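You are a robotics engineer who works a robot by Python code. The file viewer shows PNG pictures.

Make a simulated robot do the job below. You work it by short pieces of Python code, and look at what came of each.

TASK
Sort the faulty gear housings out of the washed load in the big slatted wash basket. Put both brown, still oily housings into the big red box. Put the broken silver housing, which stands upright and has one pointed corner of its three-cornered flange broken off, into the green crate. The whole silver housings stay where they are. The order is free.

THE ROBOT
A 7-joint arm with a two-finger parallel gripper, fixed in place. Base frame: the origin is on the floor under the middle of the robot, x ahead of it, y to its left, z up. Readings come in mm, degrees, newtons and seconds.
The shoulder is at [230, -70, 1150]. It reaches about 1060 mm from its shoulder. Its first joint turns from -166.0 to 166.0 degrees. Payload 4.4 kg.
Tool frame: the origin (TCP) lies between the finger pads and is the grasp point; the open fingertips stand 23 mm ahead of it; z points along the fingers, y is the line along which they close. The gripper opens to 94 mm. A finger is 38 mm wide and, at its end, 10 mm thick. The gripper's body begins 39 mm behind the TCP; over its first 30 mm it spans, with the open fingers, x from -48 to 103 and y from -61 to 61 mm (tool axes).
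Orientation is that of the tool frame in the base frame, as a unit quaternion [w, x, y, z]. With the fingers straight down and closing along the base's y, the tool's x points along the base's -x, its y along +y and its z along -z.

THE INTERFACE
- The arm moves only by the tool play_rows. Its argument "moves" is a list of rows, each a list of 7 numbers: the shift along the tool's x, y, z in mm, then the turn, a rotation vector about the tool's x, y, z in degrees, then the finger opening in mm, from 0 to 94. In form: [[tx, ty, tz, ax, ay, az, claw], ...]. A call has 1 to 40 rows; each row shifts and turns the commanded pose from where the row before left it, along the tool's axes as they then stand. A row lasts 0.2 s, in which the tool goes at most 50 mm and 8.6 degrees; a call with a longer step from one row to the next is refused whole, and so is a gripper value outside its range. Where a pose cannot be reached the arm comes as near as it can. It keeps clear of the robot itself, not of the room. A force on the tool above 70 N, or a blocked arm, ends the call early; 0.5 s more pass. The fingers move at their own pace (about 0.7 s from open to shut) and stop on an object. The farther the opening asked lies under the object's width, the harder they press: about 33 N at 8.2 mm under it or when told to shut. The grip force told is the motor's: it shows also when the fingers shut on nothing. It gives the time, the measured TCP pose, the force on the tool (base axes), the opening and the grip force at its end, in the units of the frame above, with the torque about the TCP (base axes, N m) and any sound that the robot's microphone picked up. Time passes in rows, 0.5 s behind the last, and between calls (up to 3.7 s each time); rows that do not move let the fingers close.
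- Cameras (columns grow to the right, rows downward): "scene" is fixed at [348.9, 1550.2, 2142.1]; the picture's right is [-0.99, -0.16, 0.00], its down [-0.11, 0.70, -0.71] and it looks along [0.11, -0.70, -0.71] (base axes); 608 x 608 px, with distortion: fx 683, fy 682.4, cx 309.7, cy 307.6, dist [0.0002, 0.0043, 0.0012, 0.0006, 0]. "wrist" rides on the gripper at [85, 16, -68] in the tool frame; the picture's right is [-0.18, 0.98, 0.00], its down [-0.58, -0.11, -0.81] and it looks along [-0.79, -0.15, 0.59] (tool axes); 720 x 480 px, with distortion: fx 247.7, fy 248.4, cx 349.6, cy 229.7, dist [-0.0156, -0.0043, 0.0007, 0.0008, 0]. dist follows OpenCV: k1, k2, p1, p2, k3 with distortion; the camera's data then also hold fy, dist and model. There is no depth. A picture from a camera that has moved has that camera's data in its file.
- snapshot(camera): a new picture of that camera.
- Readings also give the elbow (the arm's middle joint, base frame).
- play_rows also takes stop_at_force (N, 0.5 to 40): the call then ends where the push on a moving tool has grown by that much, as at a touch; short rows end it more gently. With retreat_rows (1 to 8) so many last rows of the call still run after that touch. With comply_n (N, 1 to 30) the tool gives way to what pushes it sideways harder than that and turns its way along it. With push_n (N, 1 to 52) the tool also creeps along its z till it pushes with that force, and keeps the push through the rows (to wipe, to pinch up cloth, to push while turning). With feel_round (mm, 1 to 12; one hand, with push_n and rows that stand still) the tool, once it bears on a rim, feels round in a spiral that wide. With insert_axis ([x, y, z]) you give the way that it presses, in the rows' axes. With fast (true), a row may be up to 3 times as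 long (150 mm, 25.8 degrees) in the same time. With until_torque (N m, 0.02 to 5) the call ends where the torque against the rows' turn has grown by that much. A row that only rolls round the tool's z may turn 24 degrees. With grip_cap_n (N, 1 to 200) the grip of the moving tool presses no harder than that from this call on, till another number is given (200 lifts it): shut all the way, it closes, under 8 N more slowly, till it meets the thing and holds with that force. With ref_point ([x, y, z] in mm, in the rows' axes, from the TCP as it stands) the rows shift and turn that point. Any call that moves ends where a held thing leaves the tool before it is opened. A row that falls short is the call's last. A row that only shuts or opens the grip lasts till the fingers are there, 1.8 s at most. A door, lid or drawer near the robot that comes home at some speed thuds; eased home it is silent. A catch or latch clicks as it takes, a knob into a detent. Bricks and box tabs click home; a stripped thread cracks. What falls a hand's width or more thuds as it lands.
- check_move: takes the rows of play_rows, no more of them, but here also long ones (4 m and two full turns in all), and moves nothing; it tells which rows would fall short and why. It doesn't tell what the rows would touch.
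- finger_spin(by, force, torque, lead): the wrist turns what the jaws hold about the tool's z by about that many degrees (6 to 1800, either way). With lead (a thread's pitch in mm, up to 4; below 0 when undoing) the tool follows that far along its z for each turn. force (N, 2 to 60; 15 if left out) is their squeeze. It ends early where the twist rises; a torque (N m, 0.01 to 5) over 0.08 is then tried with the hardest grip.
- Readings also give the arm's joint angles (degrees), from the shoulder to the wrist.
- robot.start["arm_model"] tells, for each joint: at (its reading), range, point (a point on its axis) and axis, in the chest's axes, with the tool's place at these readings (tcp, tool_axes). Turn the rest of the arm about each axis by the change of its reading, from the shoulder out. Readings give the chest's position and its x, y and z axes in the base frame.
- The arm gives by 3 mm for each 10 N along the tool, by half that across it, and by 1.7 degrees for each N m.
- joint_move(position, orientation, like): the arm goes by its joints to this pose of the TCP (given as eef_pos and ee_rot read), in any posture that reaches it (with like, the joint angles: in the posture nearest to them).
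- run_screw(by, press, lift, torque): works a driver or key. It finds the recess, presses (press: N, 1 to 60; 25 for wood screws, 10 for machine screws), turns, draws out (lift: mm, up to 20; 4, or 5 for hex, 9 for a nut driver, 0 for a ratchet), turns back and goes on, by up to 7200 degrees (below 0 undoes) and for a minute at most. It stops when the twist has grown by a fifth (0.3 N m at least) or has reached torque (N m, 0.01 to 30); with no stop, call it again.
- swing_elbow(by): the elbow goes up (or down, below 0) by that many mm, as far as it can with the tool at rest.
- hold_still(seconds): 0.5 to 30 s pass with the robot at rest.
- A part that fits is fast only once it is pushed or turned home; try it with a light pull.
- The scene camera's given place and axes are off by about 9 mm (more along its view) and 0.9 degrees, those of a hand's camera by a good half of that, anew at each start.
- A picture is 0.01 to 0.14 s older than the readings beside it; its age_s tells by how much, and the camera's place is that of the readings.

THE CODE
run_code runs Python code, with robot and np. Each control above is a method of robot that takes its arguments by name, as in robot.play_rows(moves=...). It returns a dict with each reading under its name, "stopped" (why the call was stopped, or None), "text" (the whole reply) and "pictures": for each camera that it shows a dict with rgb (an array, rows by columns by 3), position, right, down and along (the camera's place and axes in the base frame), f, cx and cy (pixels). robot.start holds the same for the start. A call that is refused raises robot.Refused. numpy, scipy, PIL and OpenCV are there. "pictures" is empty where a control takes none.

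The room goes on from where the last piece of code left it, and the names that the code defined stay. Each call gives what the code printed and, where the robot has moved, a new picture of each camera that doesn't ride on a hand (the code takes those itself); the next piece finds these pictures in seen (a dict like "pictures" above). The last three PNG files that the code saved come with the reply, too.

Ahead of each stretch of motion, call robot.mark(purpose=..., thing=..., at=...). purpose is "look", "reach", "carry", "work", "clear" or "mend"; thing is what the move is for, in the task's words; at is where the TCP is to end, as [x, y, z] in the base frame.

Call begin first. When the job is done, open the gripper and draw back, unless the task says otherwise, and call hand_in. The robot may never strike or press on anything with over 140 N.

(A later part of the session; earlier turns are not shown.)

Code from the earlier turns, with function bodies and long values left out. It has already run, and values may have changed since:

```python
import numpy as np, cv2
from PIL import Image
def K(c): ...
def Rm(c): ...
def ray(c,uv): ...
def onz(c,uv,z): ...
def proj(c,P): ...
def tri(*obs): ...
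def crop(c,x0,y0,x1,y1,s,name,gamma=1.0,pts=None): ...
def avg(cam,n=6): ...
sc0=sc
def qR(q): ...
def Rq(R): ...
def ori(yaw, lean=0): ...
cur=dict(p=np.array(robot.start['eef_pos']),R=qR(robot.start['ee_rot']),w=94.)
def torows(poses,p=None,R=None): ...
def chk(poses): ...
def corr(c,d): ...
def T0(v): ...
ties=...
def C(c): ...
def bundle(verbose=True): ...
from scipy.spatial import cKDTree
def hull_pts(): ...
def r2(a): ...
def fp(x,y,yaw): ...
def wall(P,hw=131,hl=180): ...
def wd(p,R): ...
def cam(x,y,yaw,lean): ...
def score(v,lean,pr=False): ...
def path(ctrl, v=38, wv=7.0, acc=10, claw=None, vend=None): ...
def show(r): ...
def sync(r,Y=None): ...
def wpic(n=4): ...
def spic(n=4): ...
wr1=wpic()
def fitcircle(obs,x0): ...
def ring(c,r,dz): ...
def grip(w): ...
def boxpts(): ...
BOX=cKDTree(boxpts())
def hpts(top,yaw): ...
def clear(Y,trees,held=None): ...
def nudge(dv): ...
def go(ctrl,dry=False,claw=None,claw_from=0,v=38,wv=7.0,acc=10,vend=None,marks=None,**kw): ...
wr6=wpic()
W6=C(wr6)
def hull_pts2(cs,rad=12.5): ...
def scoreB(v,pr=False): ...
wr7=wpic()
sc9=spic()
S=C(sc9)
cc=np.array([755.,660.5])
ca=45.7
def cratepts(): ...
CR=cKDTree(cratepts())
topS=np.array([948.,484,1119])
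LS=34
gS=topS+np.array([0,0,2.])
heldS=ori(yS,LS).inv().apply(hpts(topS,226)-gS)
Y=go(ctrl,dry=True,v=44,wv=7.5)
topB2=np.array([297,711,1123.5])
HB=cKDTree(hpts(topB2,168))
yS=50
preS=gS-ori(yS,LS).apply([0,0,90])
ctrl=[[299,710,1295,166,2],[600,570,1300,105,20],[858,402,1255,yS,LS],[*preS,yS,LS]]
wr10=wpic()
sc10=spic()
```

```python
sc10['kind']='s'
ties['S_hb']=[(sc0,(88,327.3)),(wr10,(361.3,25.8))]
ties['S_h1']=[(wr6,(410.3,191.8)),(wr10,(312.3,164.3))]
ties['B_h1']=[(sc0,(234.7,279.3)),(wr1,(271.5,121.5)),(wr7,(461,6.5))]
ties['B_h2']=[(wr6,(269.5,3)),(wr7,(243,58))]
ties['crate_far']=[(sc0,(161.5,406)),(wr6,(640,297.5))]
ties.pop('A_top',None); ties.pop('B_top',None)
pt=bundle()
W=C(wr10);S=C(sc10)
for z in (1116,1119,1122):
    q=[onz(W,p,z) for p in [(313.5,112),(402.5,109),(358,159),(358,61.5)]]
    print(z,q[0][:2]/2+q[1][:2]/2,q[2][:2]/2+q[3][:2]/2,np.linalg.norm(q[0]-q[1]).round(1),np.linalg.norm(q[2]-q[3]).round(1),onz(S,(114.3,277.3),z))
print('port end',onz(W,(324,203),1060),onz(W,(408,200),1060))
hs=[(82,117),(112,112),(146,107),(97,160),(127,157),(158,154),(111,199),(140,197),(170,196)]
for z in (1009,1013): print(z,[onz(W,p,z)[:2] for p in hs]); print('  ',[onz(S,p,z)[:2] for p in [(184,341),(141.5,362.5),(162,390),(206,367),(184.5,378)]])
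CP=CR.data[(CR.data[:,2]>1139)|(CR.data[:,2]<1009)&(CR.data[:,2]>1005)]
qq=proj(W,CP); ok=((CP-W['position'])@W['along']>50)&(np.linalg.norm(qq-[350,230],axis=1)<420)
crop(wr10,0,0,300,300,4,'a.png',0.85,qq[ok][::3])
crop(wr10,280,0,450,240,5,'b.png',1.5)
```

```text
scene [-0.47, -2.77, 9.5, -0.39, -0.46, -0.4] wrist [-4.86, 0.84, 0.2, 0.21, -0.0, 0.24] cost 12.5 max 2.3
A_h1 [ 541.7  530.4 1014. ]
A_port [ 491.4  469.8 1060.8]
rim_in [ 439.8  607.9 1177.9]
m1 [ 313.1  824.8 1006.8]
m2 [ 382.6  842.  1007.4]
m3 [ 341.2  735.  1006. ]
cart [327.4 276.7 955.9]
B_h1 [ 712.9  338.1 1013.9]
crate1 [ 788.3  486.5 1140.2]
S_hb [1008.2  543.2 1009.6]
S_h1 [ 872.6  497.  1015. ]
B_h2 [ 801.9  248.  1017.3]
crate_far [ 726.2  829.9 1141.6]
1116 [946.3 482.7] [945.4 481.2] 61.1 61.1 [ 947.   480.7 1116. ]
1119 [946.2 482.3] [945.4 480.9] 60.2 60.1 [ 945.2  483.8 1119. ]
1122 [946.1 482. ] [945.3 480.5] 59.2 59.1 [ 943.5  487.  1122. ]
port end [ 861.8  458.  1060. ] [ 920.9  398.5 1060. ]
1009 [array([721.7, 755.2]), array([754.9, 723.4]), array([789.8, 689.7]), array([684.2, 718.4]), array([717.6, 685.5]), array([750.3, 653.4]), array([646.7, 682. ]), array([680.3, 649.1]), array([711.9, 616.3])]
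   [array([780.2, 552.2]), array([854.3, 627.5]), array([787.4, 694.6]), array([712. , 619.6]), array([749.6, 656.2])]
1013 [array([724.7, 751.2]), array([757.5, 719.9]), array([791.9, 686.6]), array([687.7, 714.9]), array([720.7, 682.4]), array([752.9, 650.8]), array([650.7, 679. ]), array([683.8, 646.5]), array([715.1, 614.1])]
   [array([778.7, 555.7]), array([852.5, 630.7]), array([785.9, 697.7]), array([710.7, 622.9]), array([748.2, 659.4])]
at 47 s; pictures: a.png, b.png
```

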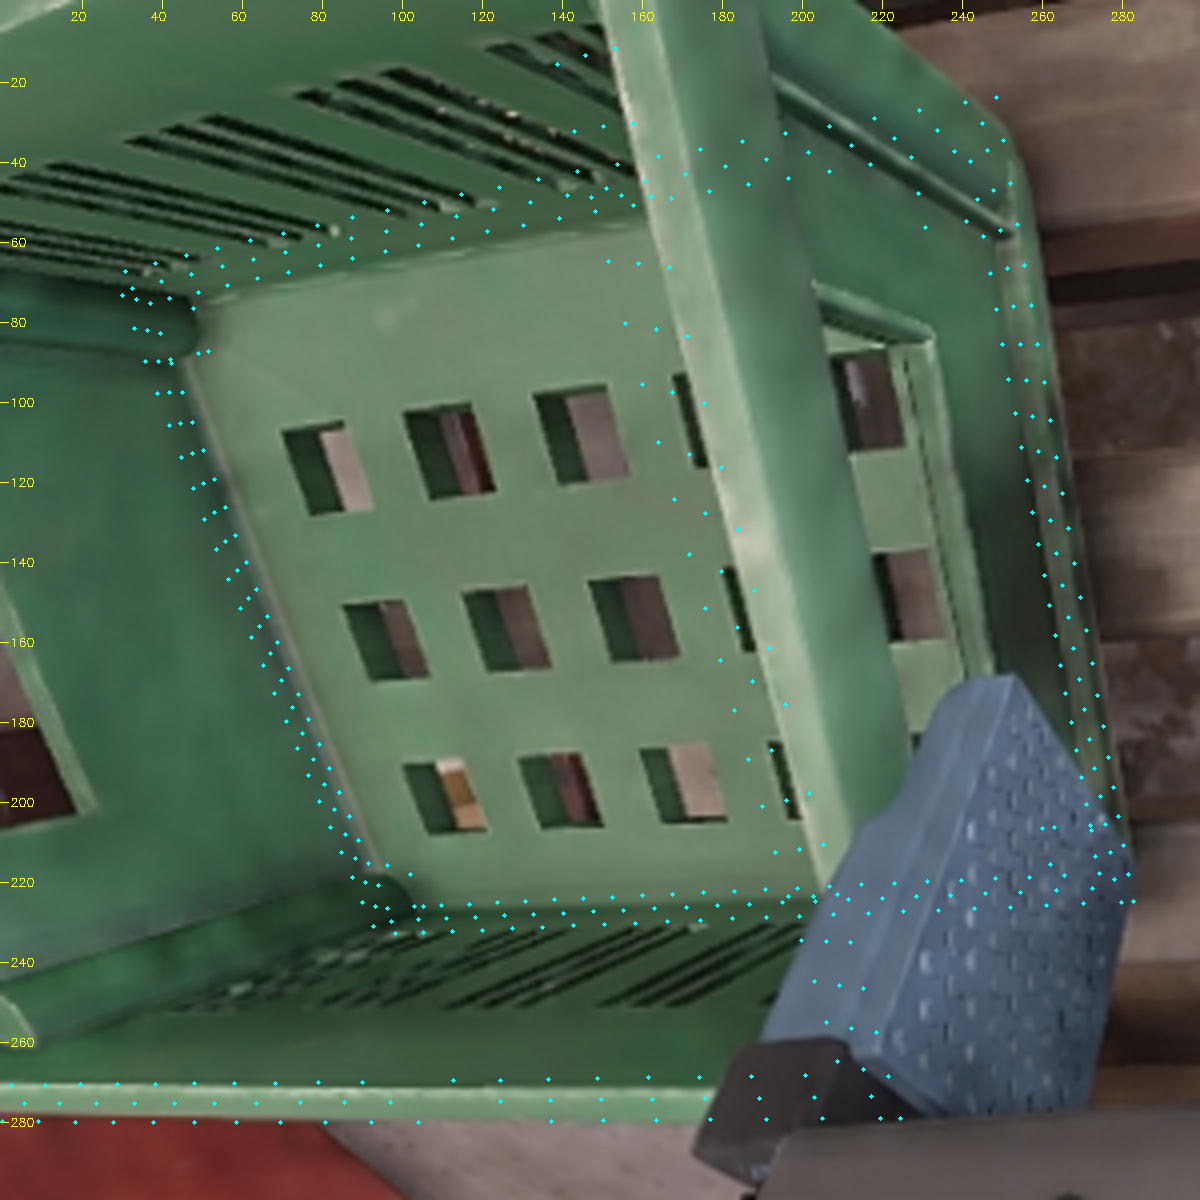

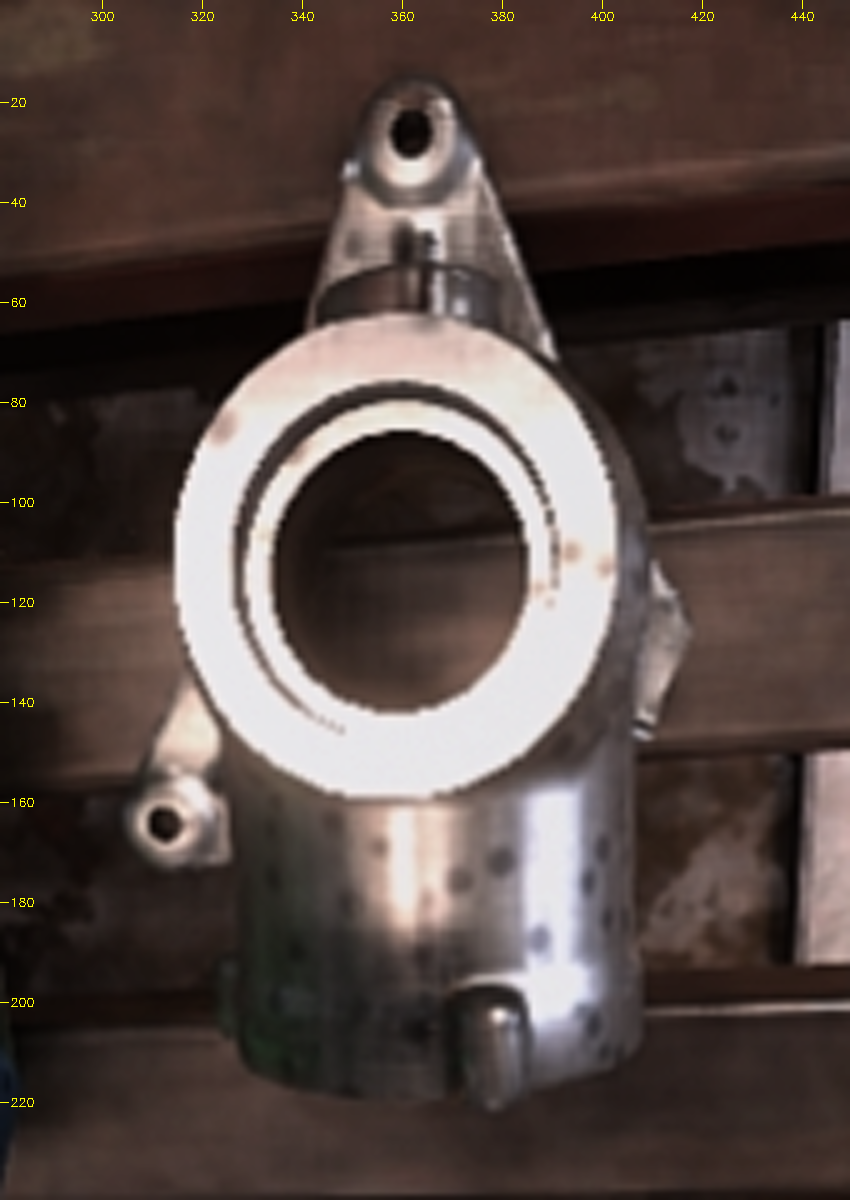

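```python
def uv_(P,c0=np.array([751,656.])): return ((np.array(P)[:2]-c0)@r2(ca)).round(1)
print('floor',[uv_(onz(W,p,1008)) for p in [(55,74),(160,55),(110,228),(200,225),(47,95),(92,215)]])
print('rim wr',[uv_(onz(W,p,1141)) for p in [(20,270.5),(170,271.5),(152,10),(203,215),(5,7)]])
print('rim sc',[uv_(onz(S,p,1141)) for p in [(182,280.5),(253,355.5),(161.5,406.5),(98.5,319.5),(215,315),(130,364)]])
topS=np.array([946,481.7,1118.])
gS=np.array([945,480.7,1120.5])
cur['p']=np.array(cur['last']['eef_pos'])
robot.mark(purpose='reach',thing='broken silver housing',at=gS.tolist())
r=go([[*(gS-ori(48,LS).apply([0,0,40])),48,LS],[*gS,48,LS]],v=25,acc=8,vend=5)
if not r['stopped'] and np.linalg.norm(r['ft_force'])<5 and np.linalg.norm(np.array(r['eef_pos'])-gS)<4.5:
    r=grip(0)
wr11=wpic(); sc11=spic()
crop(wr11,0,0,720,480,2,'a.png',0.95)
crop(sc11,60,210,200,350,7,'c.png',0.8)
```

```text
floor [array([102. , 109.5]), array([100.6, -39.4]), array([-96.1, 115.1]), array([-97.9, -30.3]), array([ 81.6, 133.1]), array([-75.3, 136.9])]
rim wr [array([-92.8,  61.7]), array([ -95.4, -100.8]), array([  74.8, -147.2]), array([ -49.2, -144.8]), array([ 98.4, -37.6])]
rim sc [array([ -92.3, -135.4]), array([-93.5, 138.3]), array([107.5, 139.9]), array([ 102.9, -135.1]), array([-93.4,  -1.5]), array([106.5,  13. ])]
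8 rows; every row is in reach max wrist dist 814
time: 48.7
eef_pos: [945.9, 482.3, 1120.0]
ee_rot: [-0.117, 0.873, 0.389, 0.271]
ft_force: [-0.2, -0.6, -0.2]
torque: [-0.01, -0.03, -0.01]
width: 93.6
grasp_force: 0.2
joint angles: [-44.6, 55.8, -18.1, 57.5, 33.7, 37.3, 149.0]
elbow: [531.8, 208.2, 1377.5]
joints allow a turn about the tool's z of: [30.0, -360.0]
chest position: [232.4, 1.2, 1148.5]
chest axes: [[1.0, 0.0, -0.0015], [0.0, 1.0, -0.0007], [0.0015, 0.0007, 1.0]]
time: 49.8
eef_pos: [945.5, 479.8, 1120.0]
ee_rot: [-0.116, 0.873, 0.389, 0.269]
ft_force: [0.3, -1.8, 1.1]
mean force: [0.25, -0.35, 0.63]
torque: [0.2, 0.06, 0.11]
width: 62.0
grasp_force: 33.3
joint angles: [-44.6, 55.8, -18.1, 57.4, 33.7, 37.5, 149.1]
elbow: [531.8, 208.2, 1377.5]
joints allow a turn about the tool's z of: [30.0, -360.0]
chest position: [232.3, 1.0, 1148.6]
chest axes: [[1.0, 0.0, -0.0015], [0.0, 1.0, -0.0006], [0.0015, 0.0006, 1.0]]
at 50 s; pictures: scene, a.png, c.png
```

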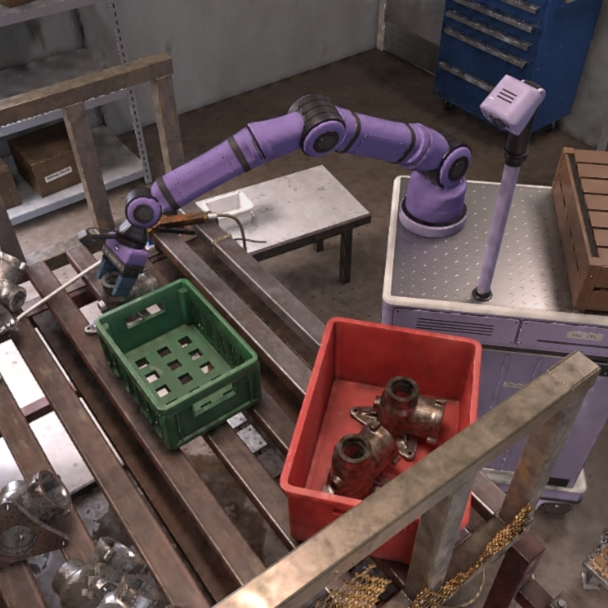

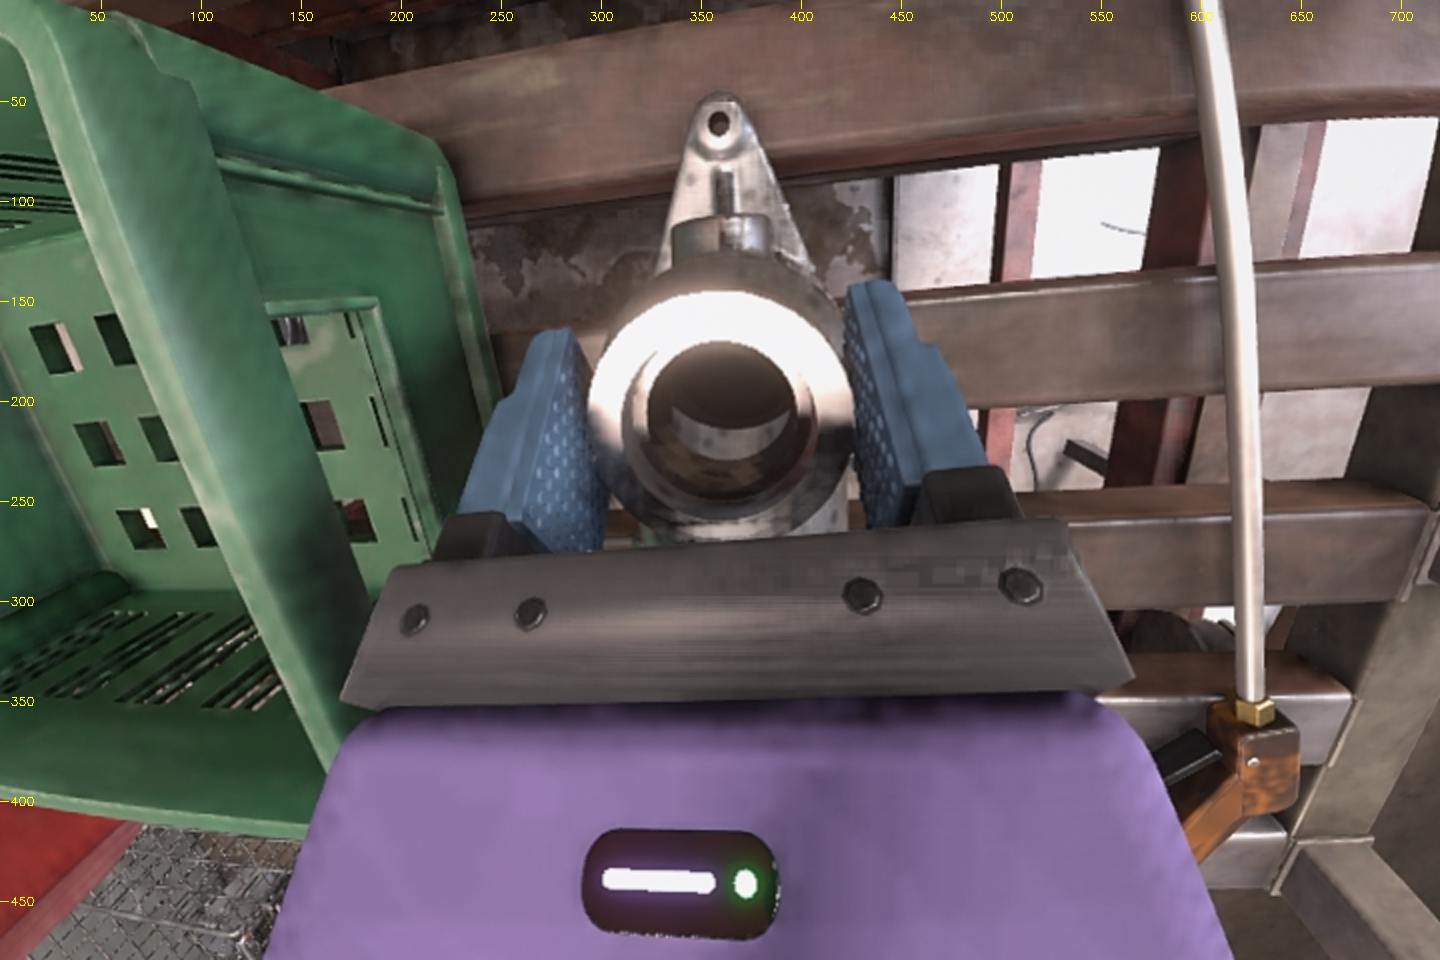

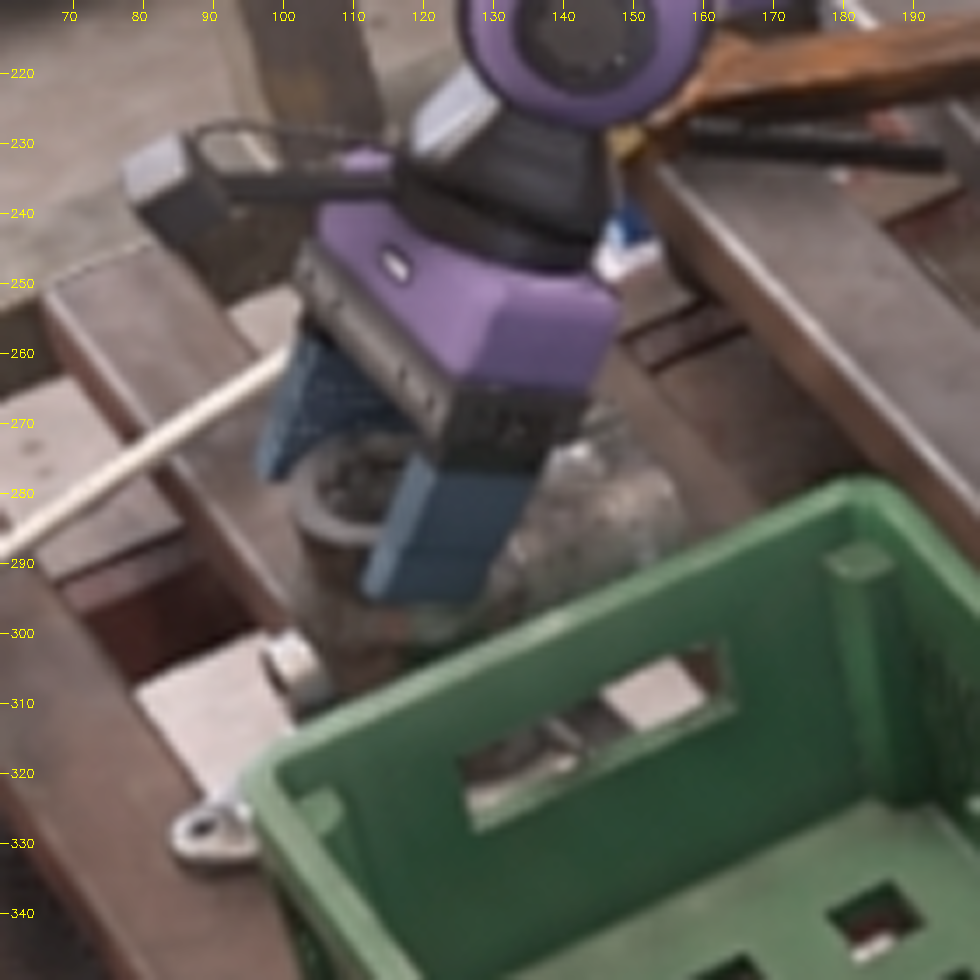

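```python
cc=np.array([754.5,657.5]); CR=cKDTree(cratepts())
cur['p']=np.array([945.5,480.8,1120.])
W=C(wr11); print('back hole',onz(W,(358.7,61),1012))
heldS=cur['R'].inv().apply(hpts(topS,225)-cur['p'])
for dl in (45,48,51,54):
    best=None
    for u in range(-6,24,2):
        for l in range(-40,21,5):
            xy=cc+r2(ca)@np.array([u,l]); m=clear(np.array([[*xy,1128,48+dl,LS],[*xy,1200,48+dl,LS]]),[CR],heldS).min(0)
            w=wd([*xy,1280],ori(48+dl,LS)); s=min(m)-max(0,w-876)*2
            if best is None or s>best[0]: best=(s,u,l,xy,m,round(w))
    print(dl,best)
```

```text
back hole [1007.8  543.5 1012. ]
45 (np.int64(15), 8, -30, array([781.6, 642.3]), array([28, 15]), 874)
48 (np.int64(15), 6, -30, array([780.2, 640.8]), array([29, 15]), 875)
51 (np.int64(13), 2, -30, array([777.4, 638. ]), array([27, 13]), 875)
54 (np.int64(10), -2, -30, array([774.6, 635.1]), array([23, 10]), 876)
at 50 s; pictures: none, as the robot has not moved
```

```python
xy=cc+r2(ca)@np.array([7,-24]); print(xy)
ctrl=[[947,477,1210,48,LS],[940,478,1302,50,LS],[850,560,1305,72,LS],[*(xy+[1,-3]),1292,95,LS],[*xy,1272,95,LS]]
Y=go(ctrl,dry=True,v=30,acc=6,vend=5); cl=clear(Y,[CR],heldS); print(np.c_[Y,cl,[wd(y[:3],ori(*y[3:])) for y in Y]]); assert cl.min()>14
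robot.mark(purpose='carry',thing='broken silver housing to the green crate',at=[*map(float,xy),1128])
r=go(ctrl,v=30,acc=6,vend=5)
wr12=wpic(); sc12=spic()
hp=np.array(r['eef_pos'])+qR(r['ee_rot']).apply(heldS)
CP=CR.data[(CR.data[:,2]>1139)]; W=C(wr12); qq=proj(W,CP); ok=((CP-W['position'])@W['along']>50)&(np.linalg.norm(qq-[350,230],axis=1)<420)
crop(wr12,0,0,720,480,2,'a.png',0.95,np.r_[qq[ok][::3],proj(W,hp[78:156])])
crop(sc12,70,230,280,460,5,'c.png',0.8,proj(C(sc12),hp[78:156]))
```

```text
[776.6 645.7]
19 rows; every row is in reach max wrist dist 874
[[ 945.6  480.6 1123.7   48.    34.    51.    35.   814.9]
 [ 945.7  480.2 1133.4   48.    34.    52.    36.   816.2]
 [ 945.9  479.6 1149.    48.    34.    52.    36.   818.7]
 [ 945.9  478.9 1170.6   48.1   34.    54.    37.   822.5]
 [ 945.8  478.1 1198.1   48.2   34.    61.    37.   828. ]
 [ 945.   477.5 1227.9   48.5   34.    79.    37.   834.8]
 [ 943.3  477.5 1257.8   49.    34.   102.    36.   842.2]
 [ 934.5  484.  1285.    51.3   34.   122.    36.   848.7]
 [ 915.2  500.7 1299.8   56.    34.   130.    38.   851. ]
 [ 893.3  520.6 1303.6   61.4   34.   133.    42.   850.8]
 [ 871.5  541.  1303.7   66.9   34.   136.    42.   851.2]
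 [ 850.3  562.1 1302.9   72.7   34.   139.    41.   853.4]
 [ 829.7  583.7 1300.9   78.6   34.   131.    39.   857.7]
 [ 811.4  604.1 1298.    84.3   34.   128.    36.   863.4]
 [ 796.8  620.9 1294.    88.9   34.   129.    32.   868.7]
 [ 785.9  633.7 1288.3   92.3   34.   129.    30.   872.3]
 [ 779.3  641.8 1281.2   94.3   34.   121.    27.   873.8]
 [ 776.9  645.1 1274.7   94.9   34.   115.    22.   873.4]
 [ 776.6  645.7 1272.    95.    34.   112.    21.   872.9]]
19 rows; every row is in reach max wrist dist 874
time: 54.6
eef_pos: [775.6, 646.1, 1271.2]
ee_rot: [-0.215, 0.647, 0.704, 0.201]
ft_force: [-0.5, -0.7, -10.9]
torque: [0.11, -0.01, 0.0]
width: 61.9
grasp_force: 32.9
joint angles: [-49.9, 56.8, -6.3, 32.4, 31.8, 68.5, 126.8]
elbow: [498.2, 247.1, 1370.9]
joints allow a turn about the tool's z of: [50.0, -310.0]
chest position: [232.3, 0.3, 1149.8]
chest axes: [[1.0, 0.0, -0.0017], [0.0, 1.0, -0.0011], [0.0017, 0.0011, 1.0]]
at 55 s; pictures: scene, a.png, c.png
```

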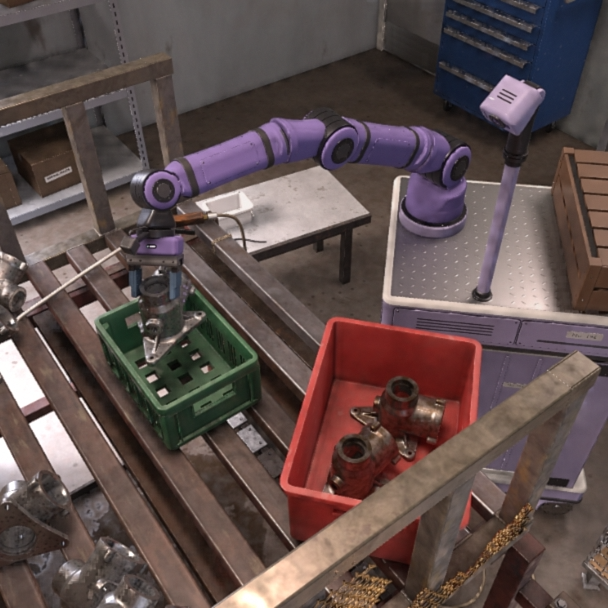

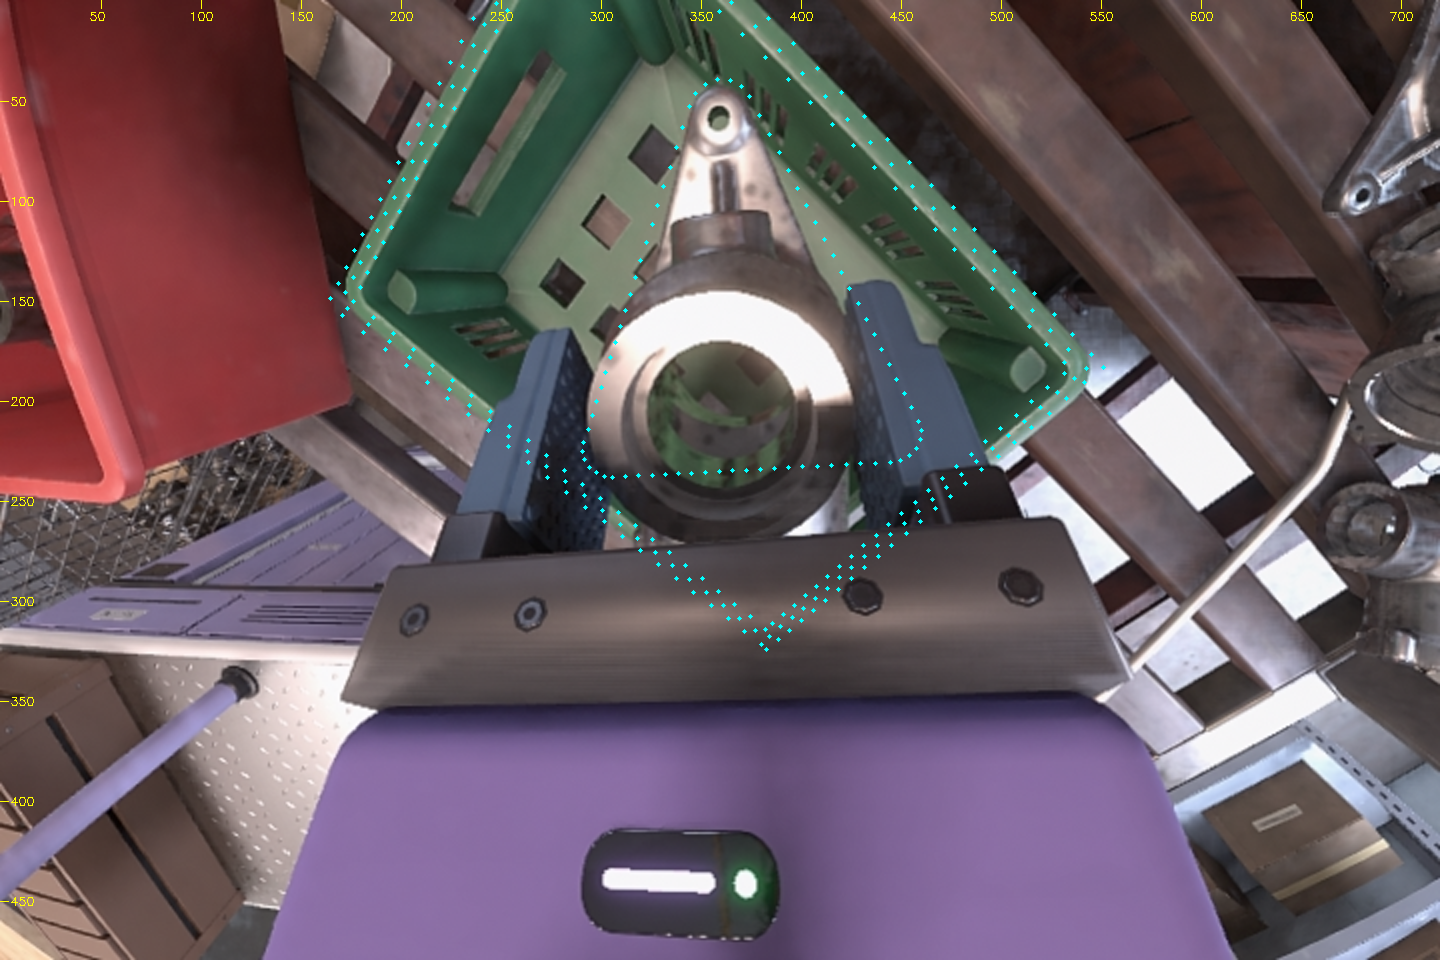

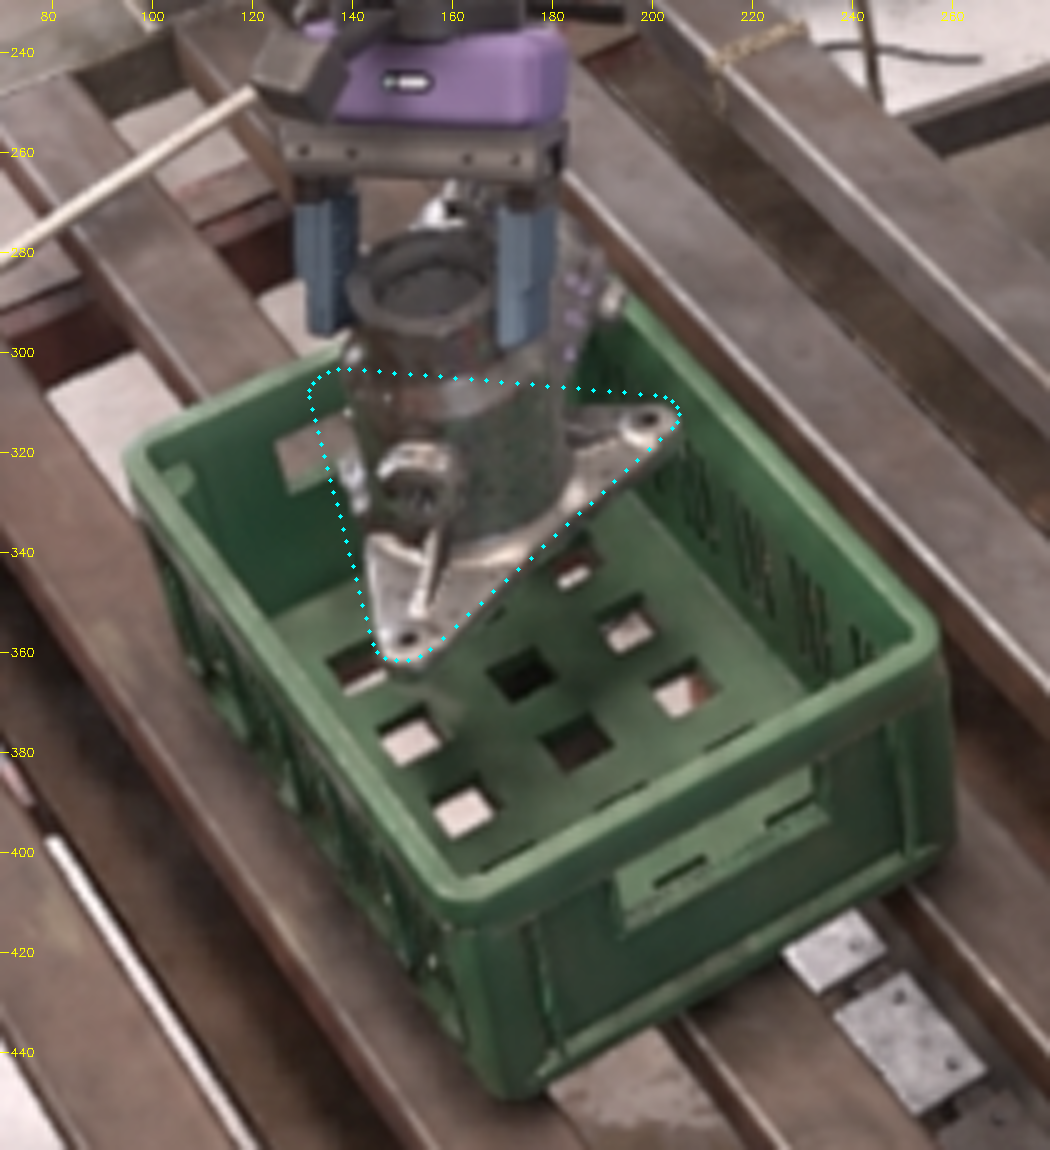

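```python
xy2=cc+r2(ca)@np.array([6,-18])
ctrl=[[*xy2,1215,95,LS],[*xy2,1143,95,LS]]
Y=go(ctrl,dry=True,v=22,acc=5,vend=5); cl=clear(Y,[CR],heldS); print(cl.min(0)); assert cl.min()>=13
robot.mark(purpose='carry',thing='broken silver housing to the green crate',at=[*map(float,xy2),1128])
r=go(ctrl,v=22,acc=5,vend=5)
assert not r['stopped'] and r['ft_force'][2]<-8
r=go([[*xy2,1118,95,LS]],v=4,acc=4,stop_at_force=11)
wr13=wpic(); sc13=spic()
crop(wr13,0,0,720,480,2,'a.png',0.85)
crop(sc13,70,230,280,460,5,'c.png',0.8)
```

```text
11 rows; every row is in reach max wrist dist 872
[29 14]
11 rows; every row is in reach max wrist dist 872
time: 57.1
eef_pos: [771.3, 649.7, 1143.5]
ee_rot: [-0.212, 0.648, 0.704, 0.2]
ft_force: [-0.4, -0.3, -11.3]
torque: [0.07, -0.01, -0.01]
width: 61.9
grasp_force: 32.6
joint angles: [-50.0, 57.9, -3.7, 47.8, 33.6, 53.8, 118.6]
elbow: [499.5, 246.5, 1363.6]
joints allow a turn about the tool's z of: [60.0, -320.0]
chest position: [232.4, 0.3, 1149.8]
chest axes: [[1.0, 0.0, -0.0017], [0.0, 1.0, -0.0012], [0.0017, 0.0012, 1.0]]
8 rows; every row is in reach max wrist dist 841
time: 58.8
eef_pos: [771.4, 648.9, 1133.5]
ee_rot: [-0.213, 0.648, 0.704, 0.198]
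ft_force: [-0.3, 0.0, -10.5]
torque: [-0.01, 0.06, 0.02]
width: 61.9
grasp_force: 33.2
joint angles: [-49.9, 58.2, -3.4, 48.4, 33.7, 53.1, 118.1]
elbow: [503.0, 246.2, 1358.9]
joints allow a turn about the tool's z of: [60.0, -320.0]
chest position: [232.3, 0.3, 1149.8]
chest axes: [[1.0, 0.0, -0.0017], [0.0, 1.0, -0.0011], [0.0017, 0.0011, 1.0]]
stopped in row 6: the force on the tool changed by as much as was asked; the commanded pose now lies on the row's line, as far along as the tool got
at 59 s; pictures: scene, a.png, c.png
```

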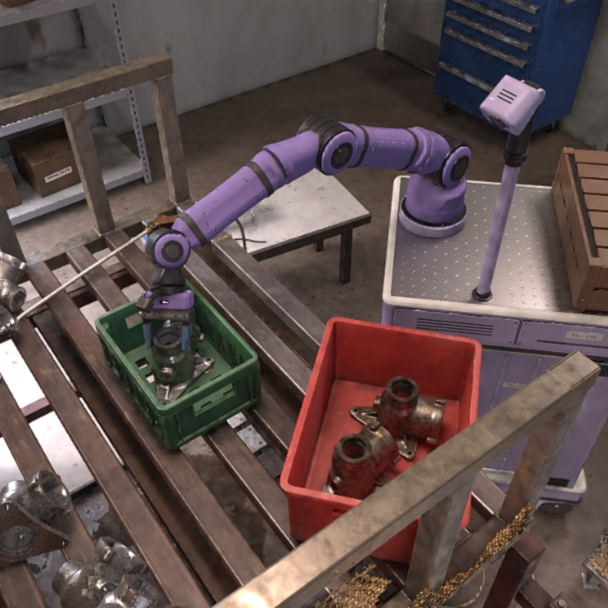

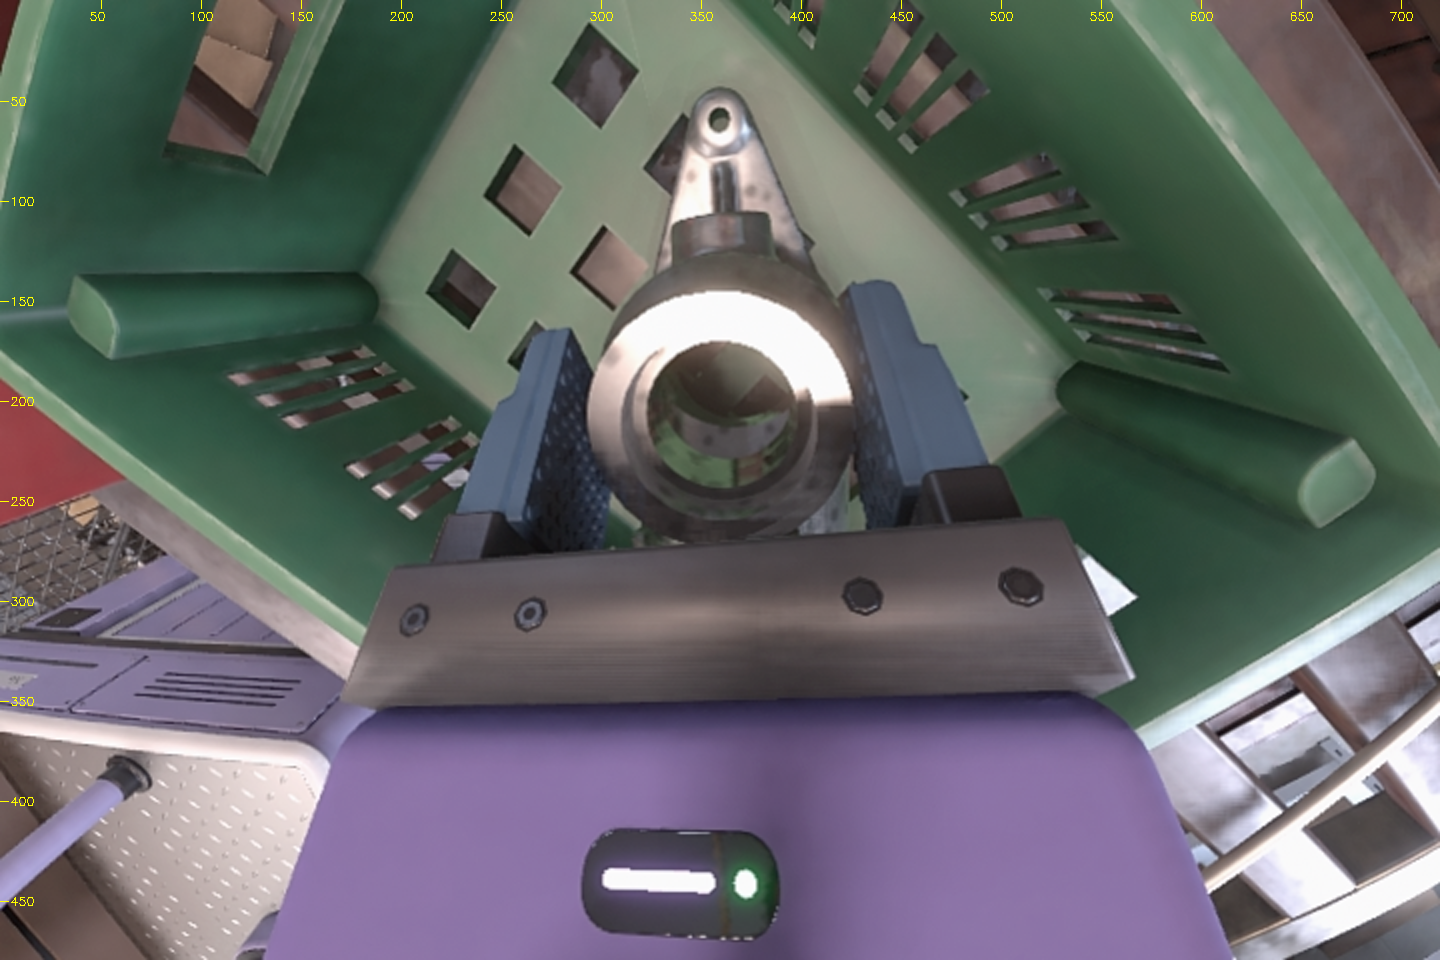

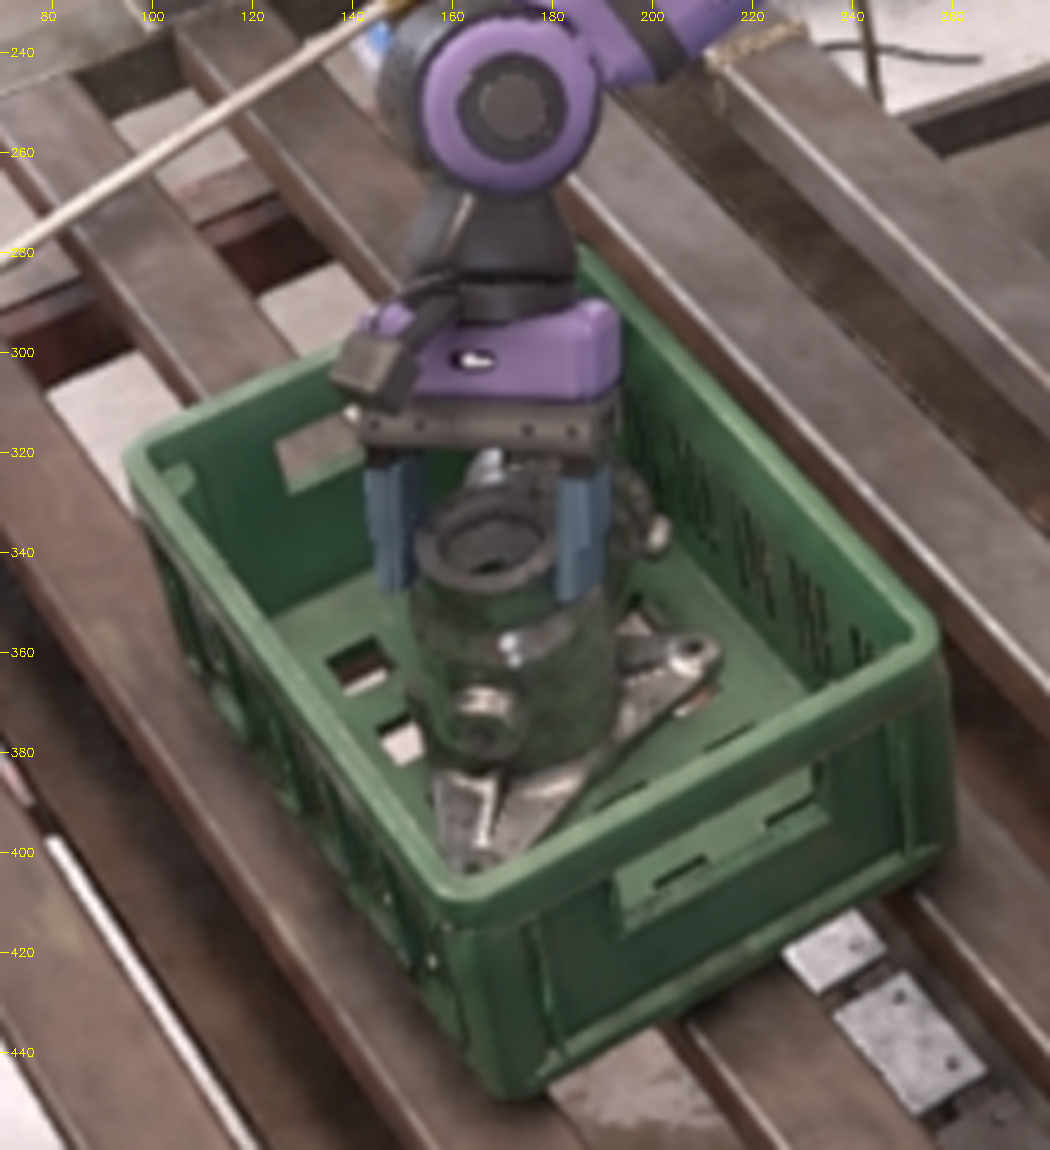

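```python
r=nudge(np.array([0,0,-4.]))
if r['ft_force'][2]>-8:
    end=cur['p']-cur['R'].apply([0,0,190])
    robot.mark(purpose='clear',thing='broken silver housing',at=end.tolist())
    r=grip(88)
wr14=wpic(); crop(wr14,0,0,720,480,2,'a.png',0.85)
```

```text
time: 59.4
eef_pos: [771.3, 649.2, 1133.3]
ee_rot: [-0.213, 0.648, 0.704, 0.197]
ft_force: [0.5, 2.9, -1.4]
torque: [-0.07, 0.11, 0.02]
width: 62.0
grasp_force: 33.3
joint angles: [-49.9, 58.4, -3.4, 48.2, 33.7, 53.3, 118.2]
elbow: [503.6, 247.7, 1359.8]
joints allow a turn about the tool's z of: [60.0, -320.0]
chest position: [232.1, 0.1, 1149.9]
chest axes: [[1.0, 0.0, -0.0015], [0.0, 1.0, -0.001], [0.0015, 0.001, 1.0]]
time: 61.8
eef_pos: [772.5, 649.2, 1131.1]
ee_rot: [-0.215, 0.646, 0.704, 0.201]
ft_force: [-0.6, 0.3, -0.4]
mean force: [0.09, -0.06, -1.73]
torque: [0.04, 0.0, 0.01]
width: 87.8
grasp_force: 0.1
joint angles: [-49.7, 58.2, -3.2, 48.6, 33.9, 52.6, 117.7]
elbow: [501.2, 247.7, 1359.0]
joints allow a turn about the tool's z of: [60.0, -320.0]
chest position: [232.0, 0.0, 1149.9]
chest axes: [[1.0, 0.0, -0.0014], [0.0, 1.0, -0.0008], [0.0014, 0.0008, 1.0]]
at 62 s; pictures: scene, a.png
```

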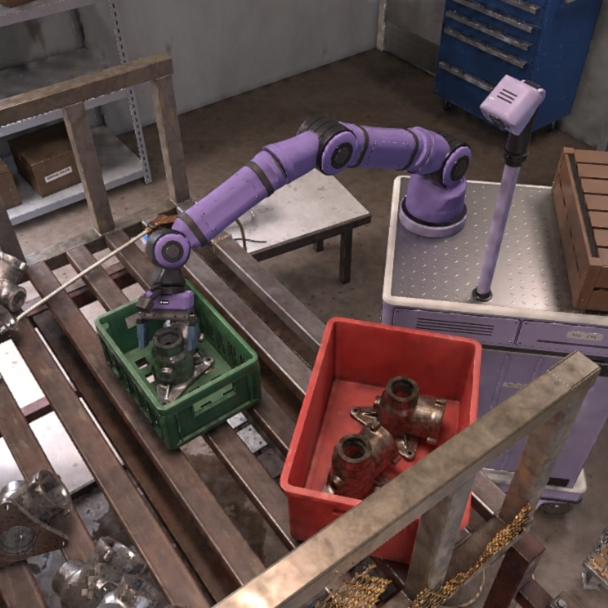

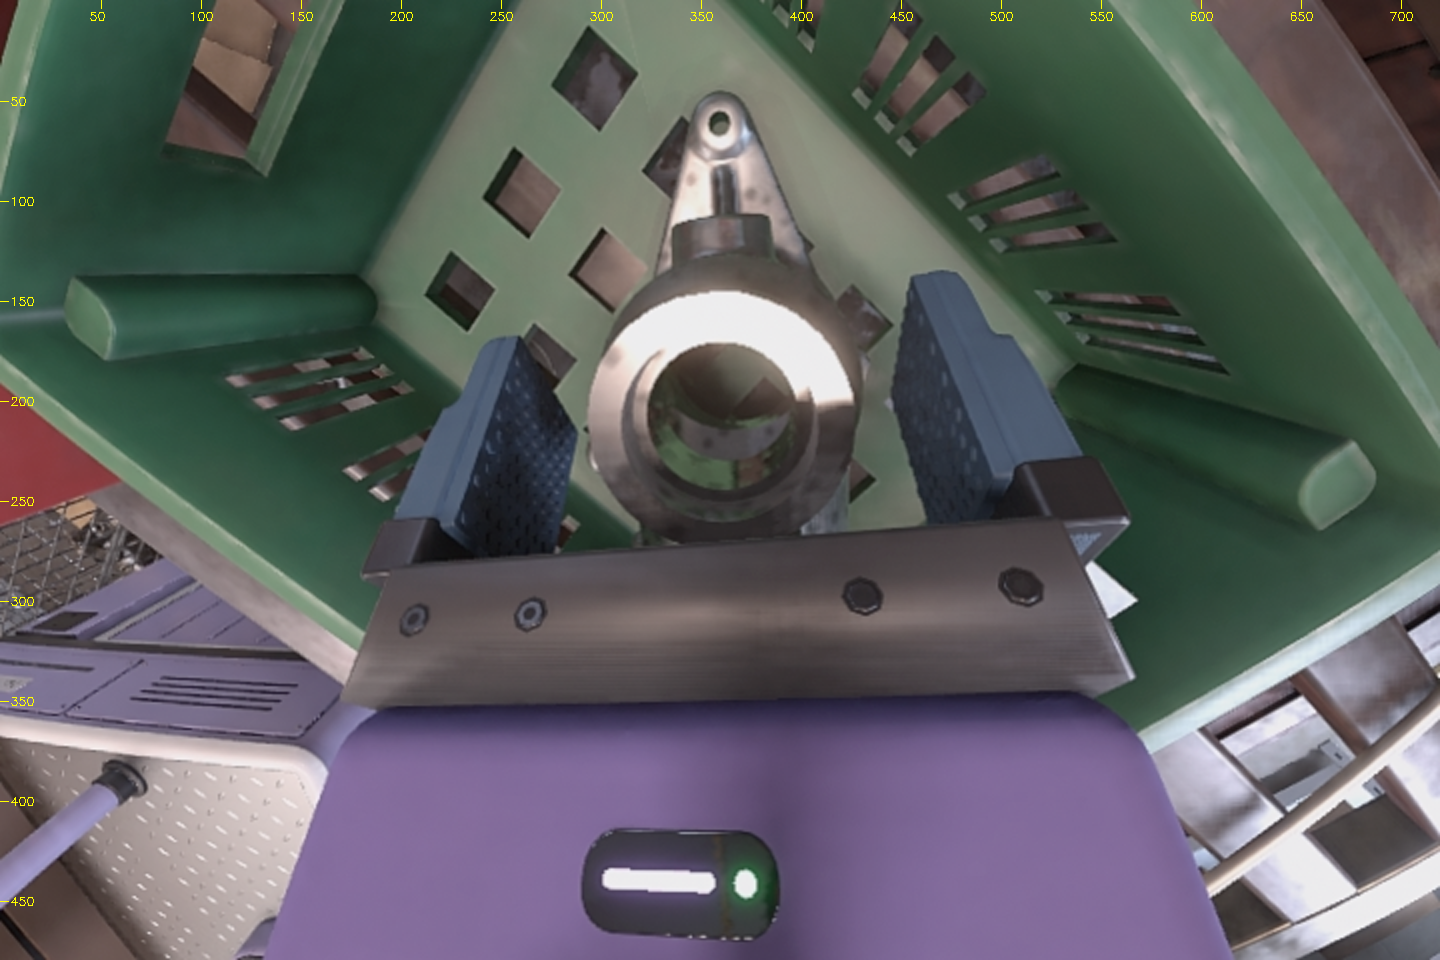

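```python
y,l=cur['yaw'],cur['lean']
ctrl=[[774,622,1215,y,l],[750,540,1300,y,l]]
Y=go(ctrl,dry=True,v=36,acc=8); cl=clear(Y,[CR]); print(cl.T); assert cl.min()>15
robot.mark(purpose='clear',thing='broken silver housing',at=[750,540,1300])
r=go(ctrl,v=36,acc=8,claw=94,claw_from=4)
sc15=spic(6); wr15=wpic()
crop(sc15,0,160,520,608,2,'a.png',0.8)
d=np.abs(sc15['rgb'].astype(int)-sc0['rgb'].astype(int)).max(2)
Image.fromarray(np.clip(d*4,0,255).astype(np.uint8)).resize((1000,1000)).save('b.png')
crop(wr15,0,0,720,480,2,'c.png',0.85)
```

```text
11 rows; every row is in reach max wrist dist 839
[[ 30  32  38  43  47  66  88 107 120 128 131]]
11 rows; every row is in reach max wrist dist 839
time: 64.4
eef_pos: [749.1, 539.4, 1298.7]
ee_rot: [-0.215, 0.646, 0.704, 0.202]
ft_force: [0.3, 0.0, -0.2]
torque: [-0.04, -0.02, -0.04]
width: 93.7
grasp_force: 0.2
joint angles: [-45.9, 37.7, -3.4, 64.7, 33.1, 58.6, 116.0]
elbow: [453.7, 156.1, 1494.5]
joints allow a turn about the tool's z of: [60.0, -330.0]
chest position: [231.4, 0.4, 1149.4]
chest axes: [[1.0, 0.0, -0.0014], [0.0, 1.0, -0.0006], [0.0014, 0.0006, 1.0]]
at 64 s; pictures: scene, a.png, b.png, c.png
```

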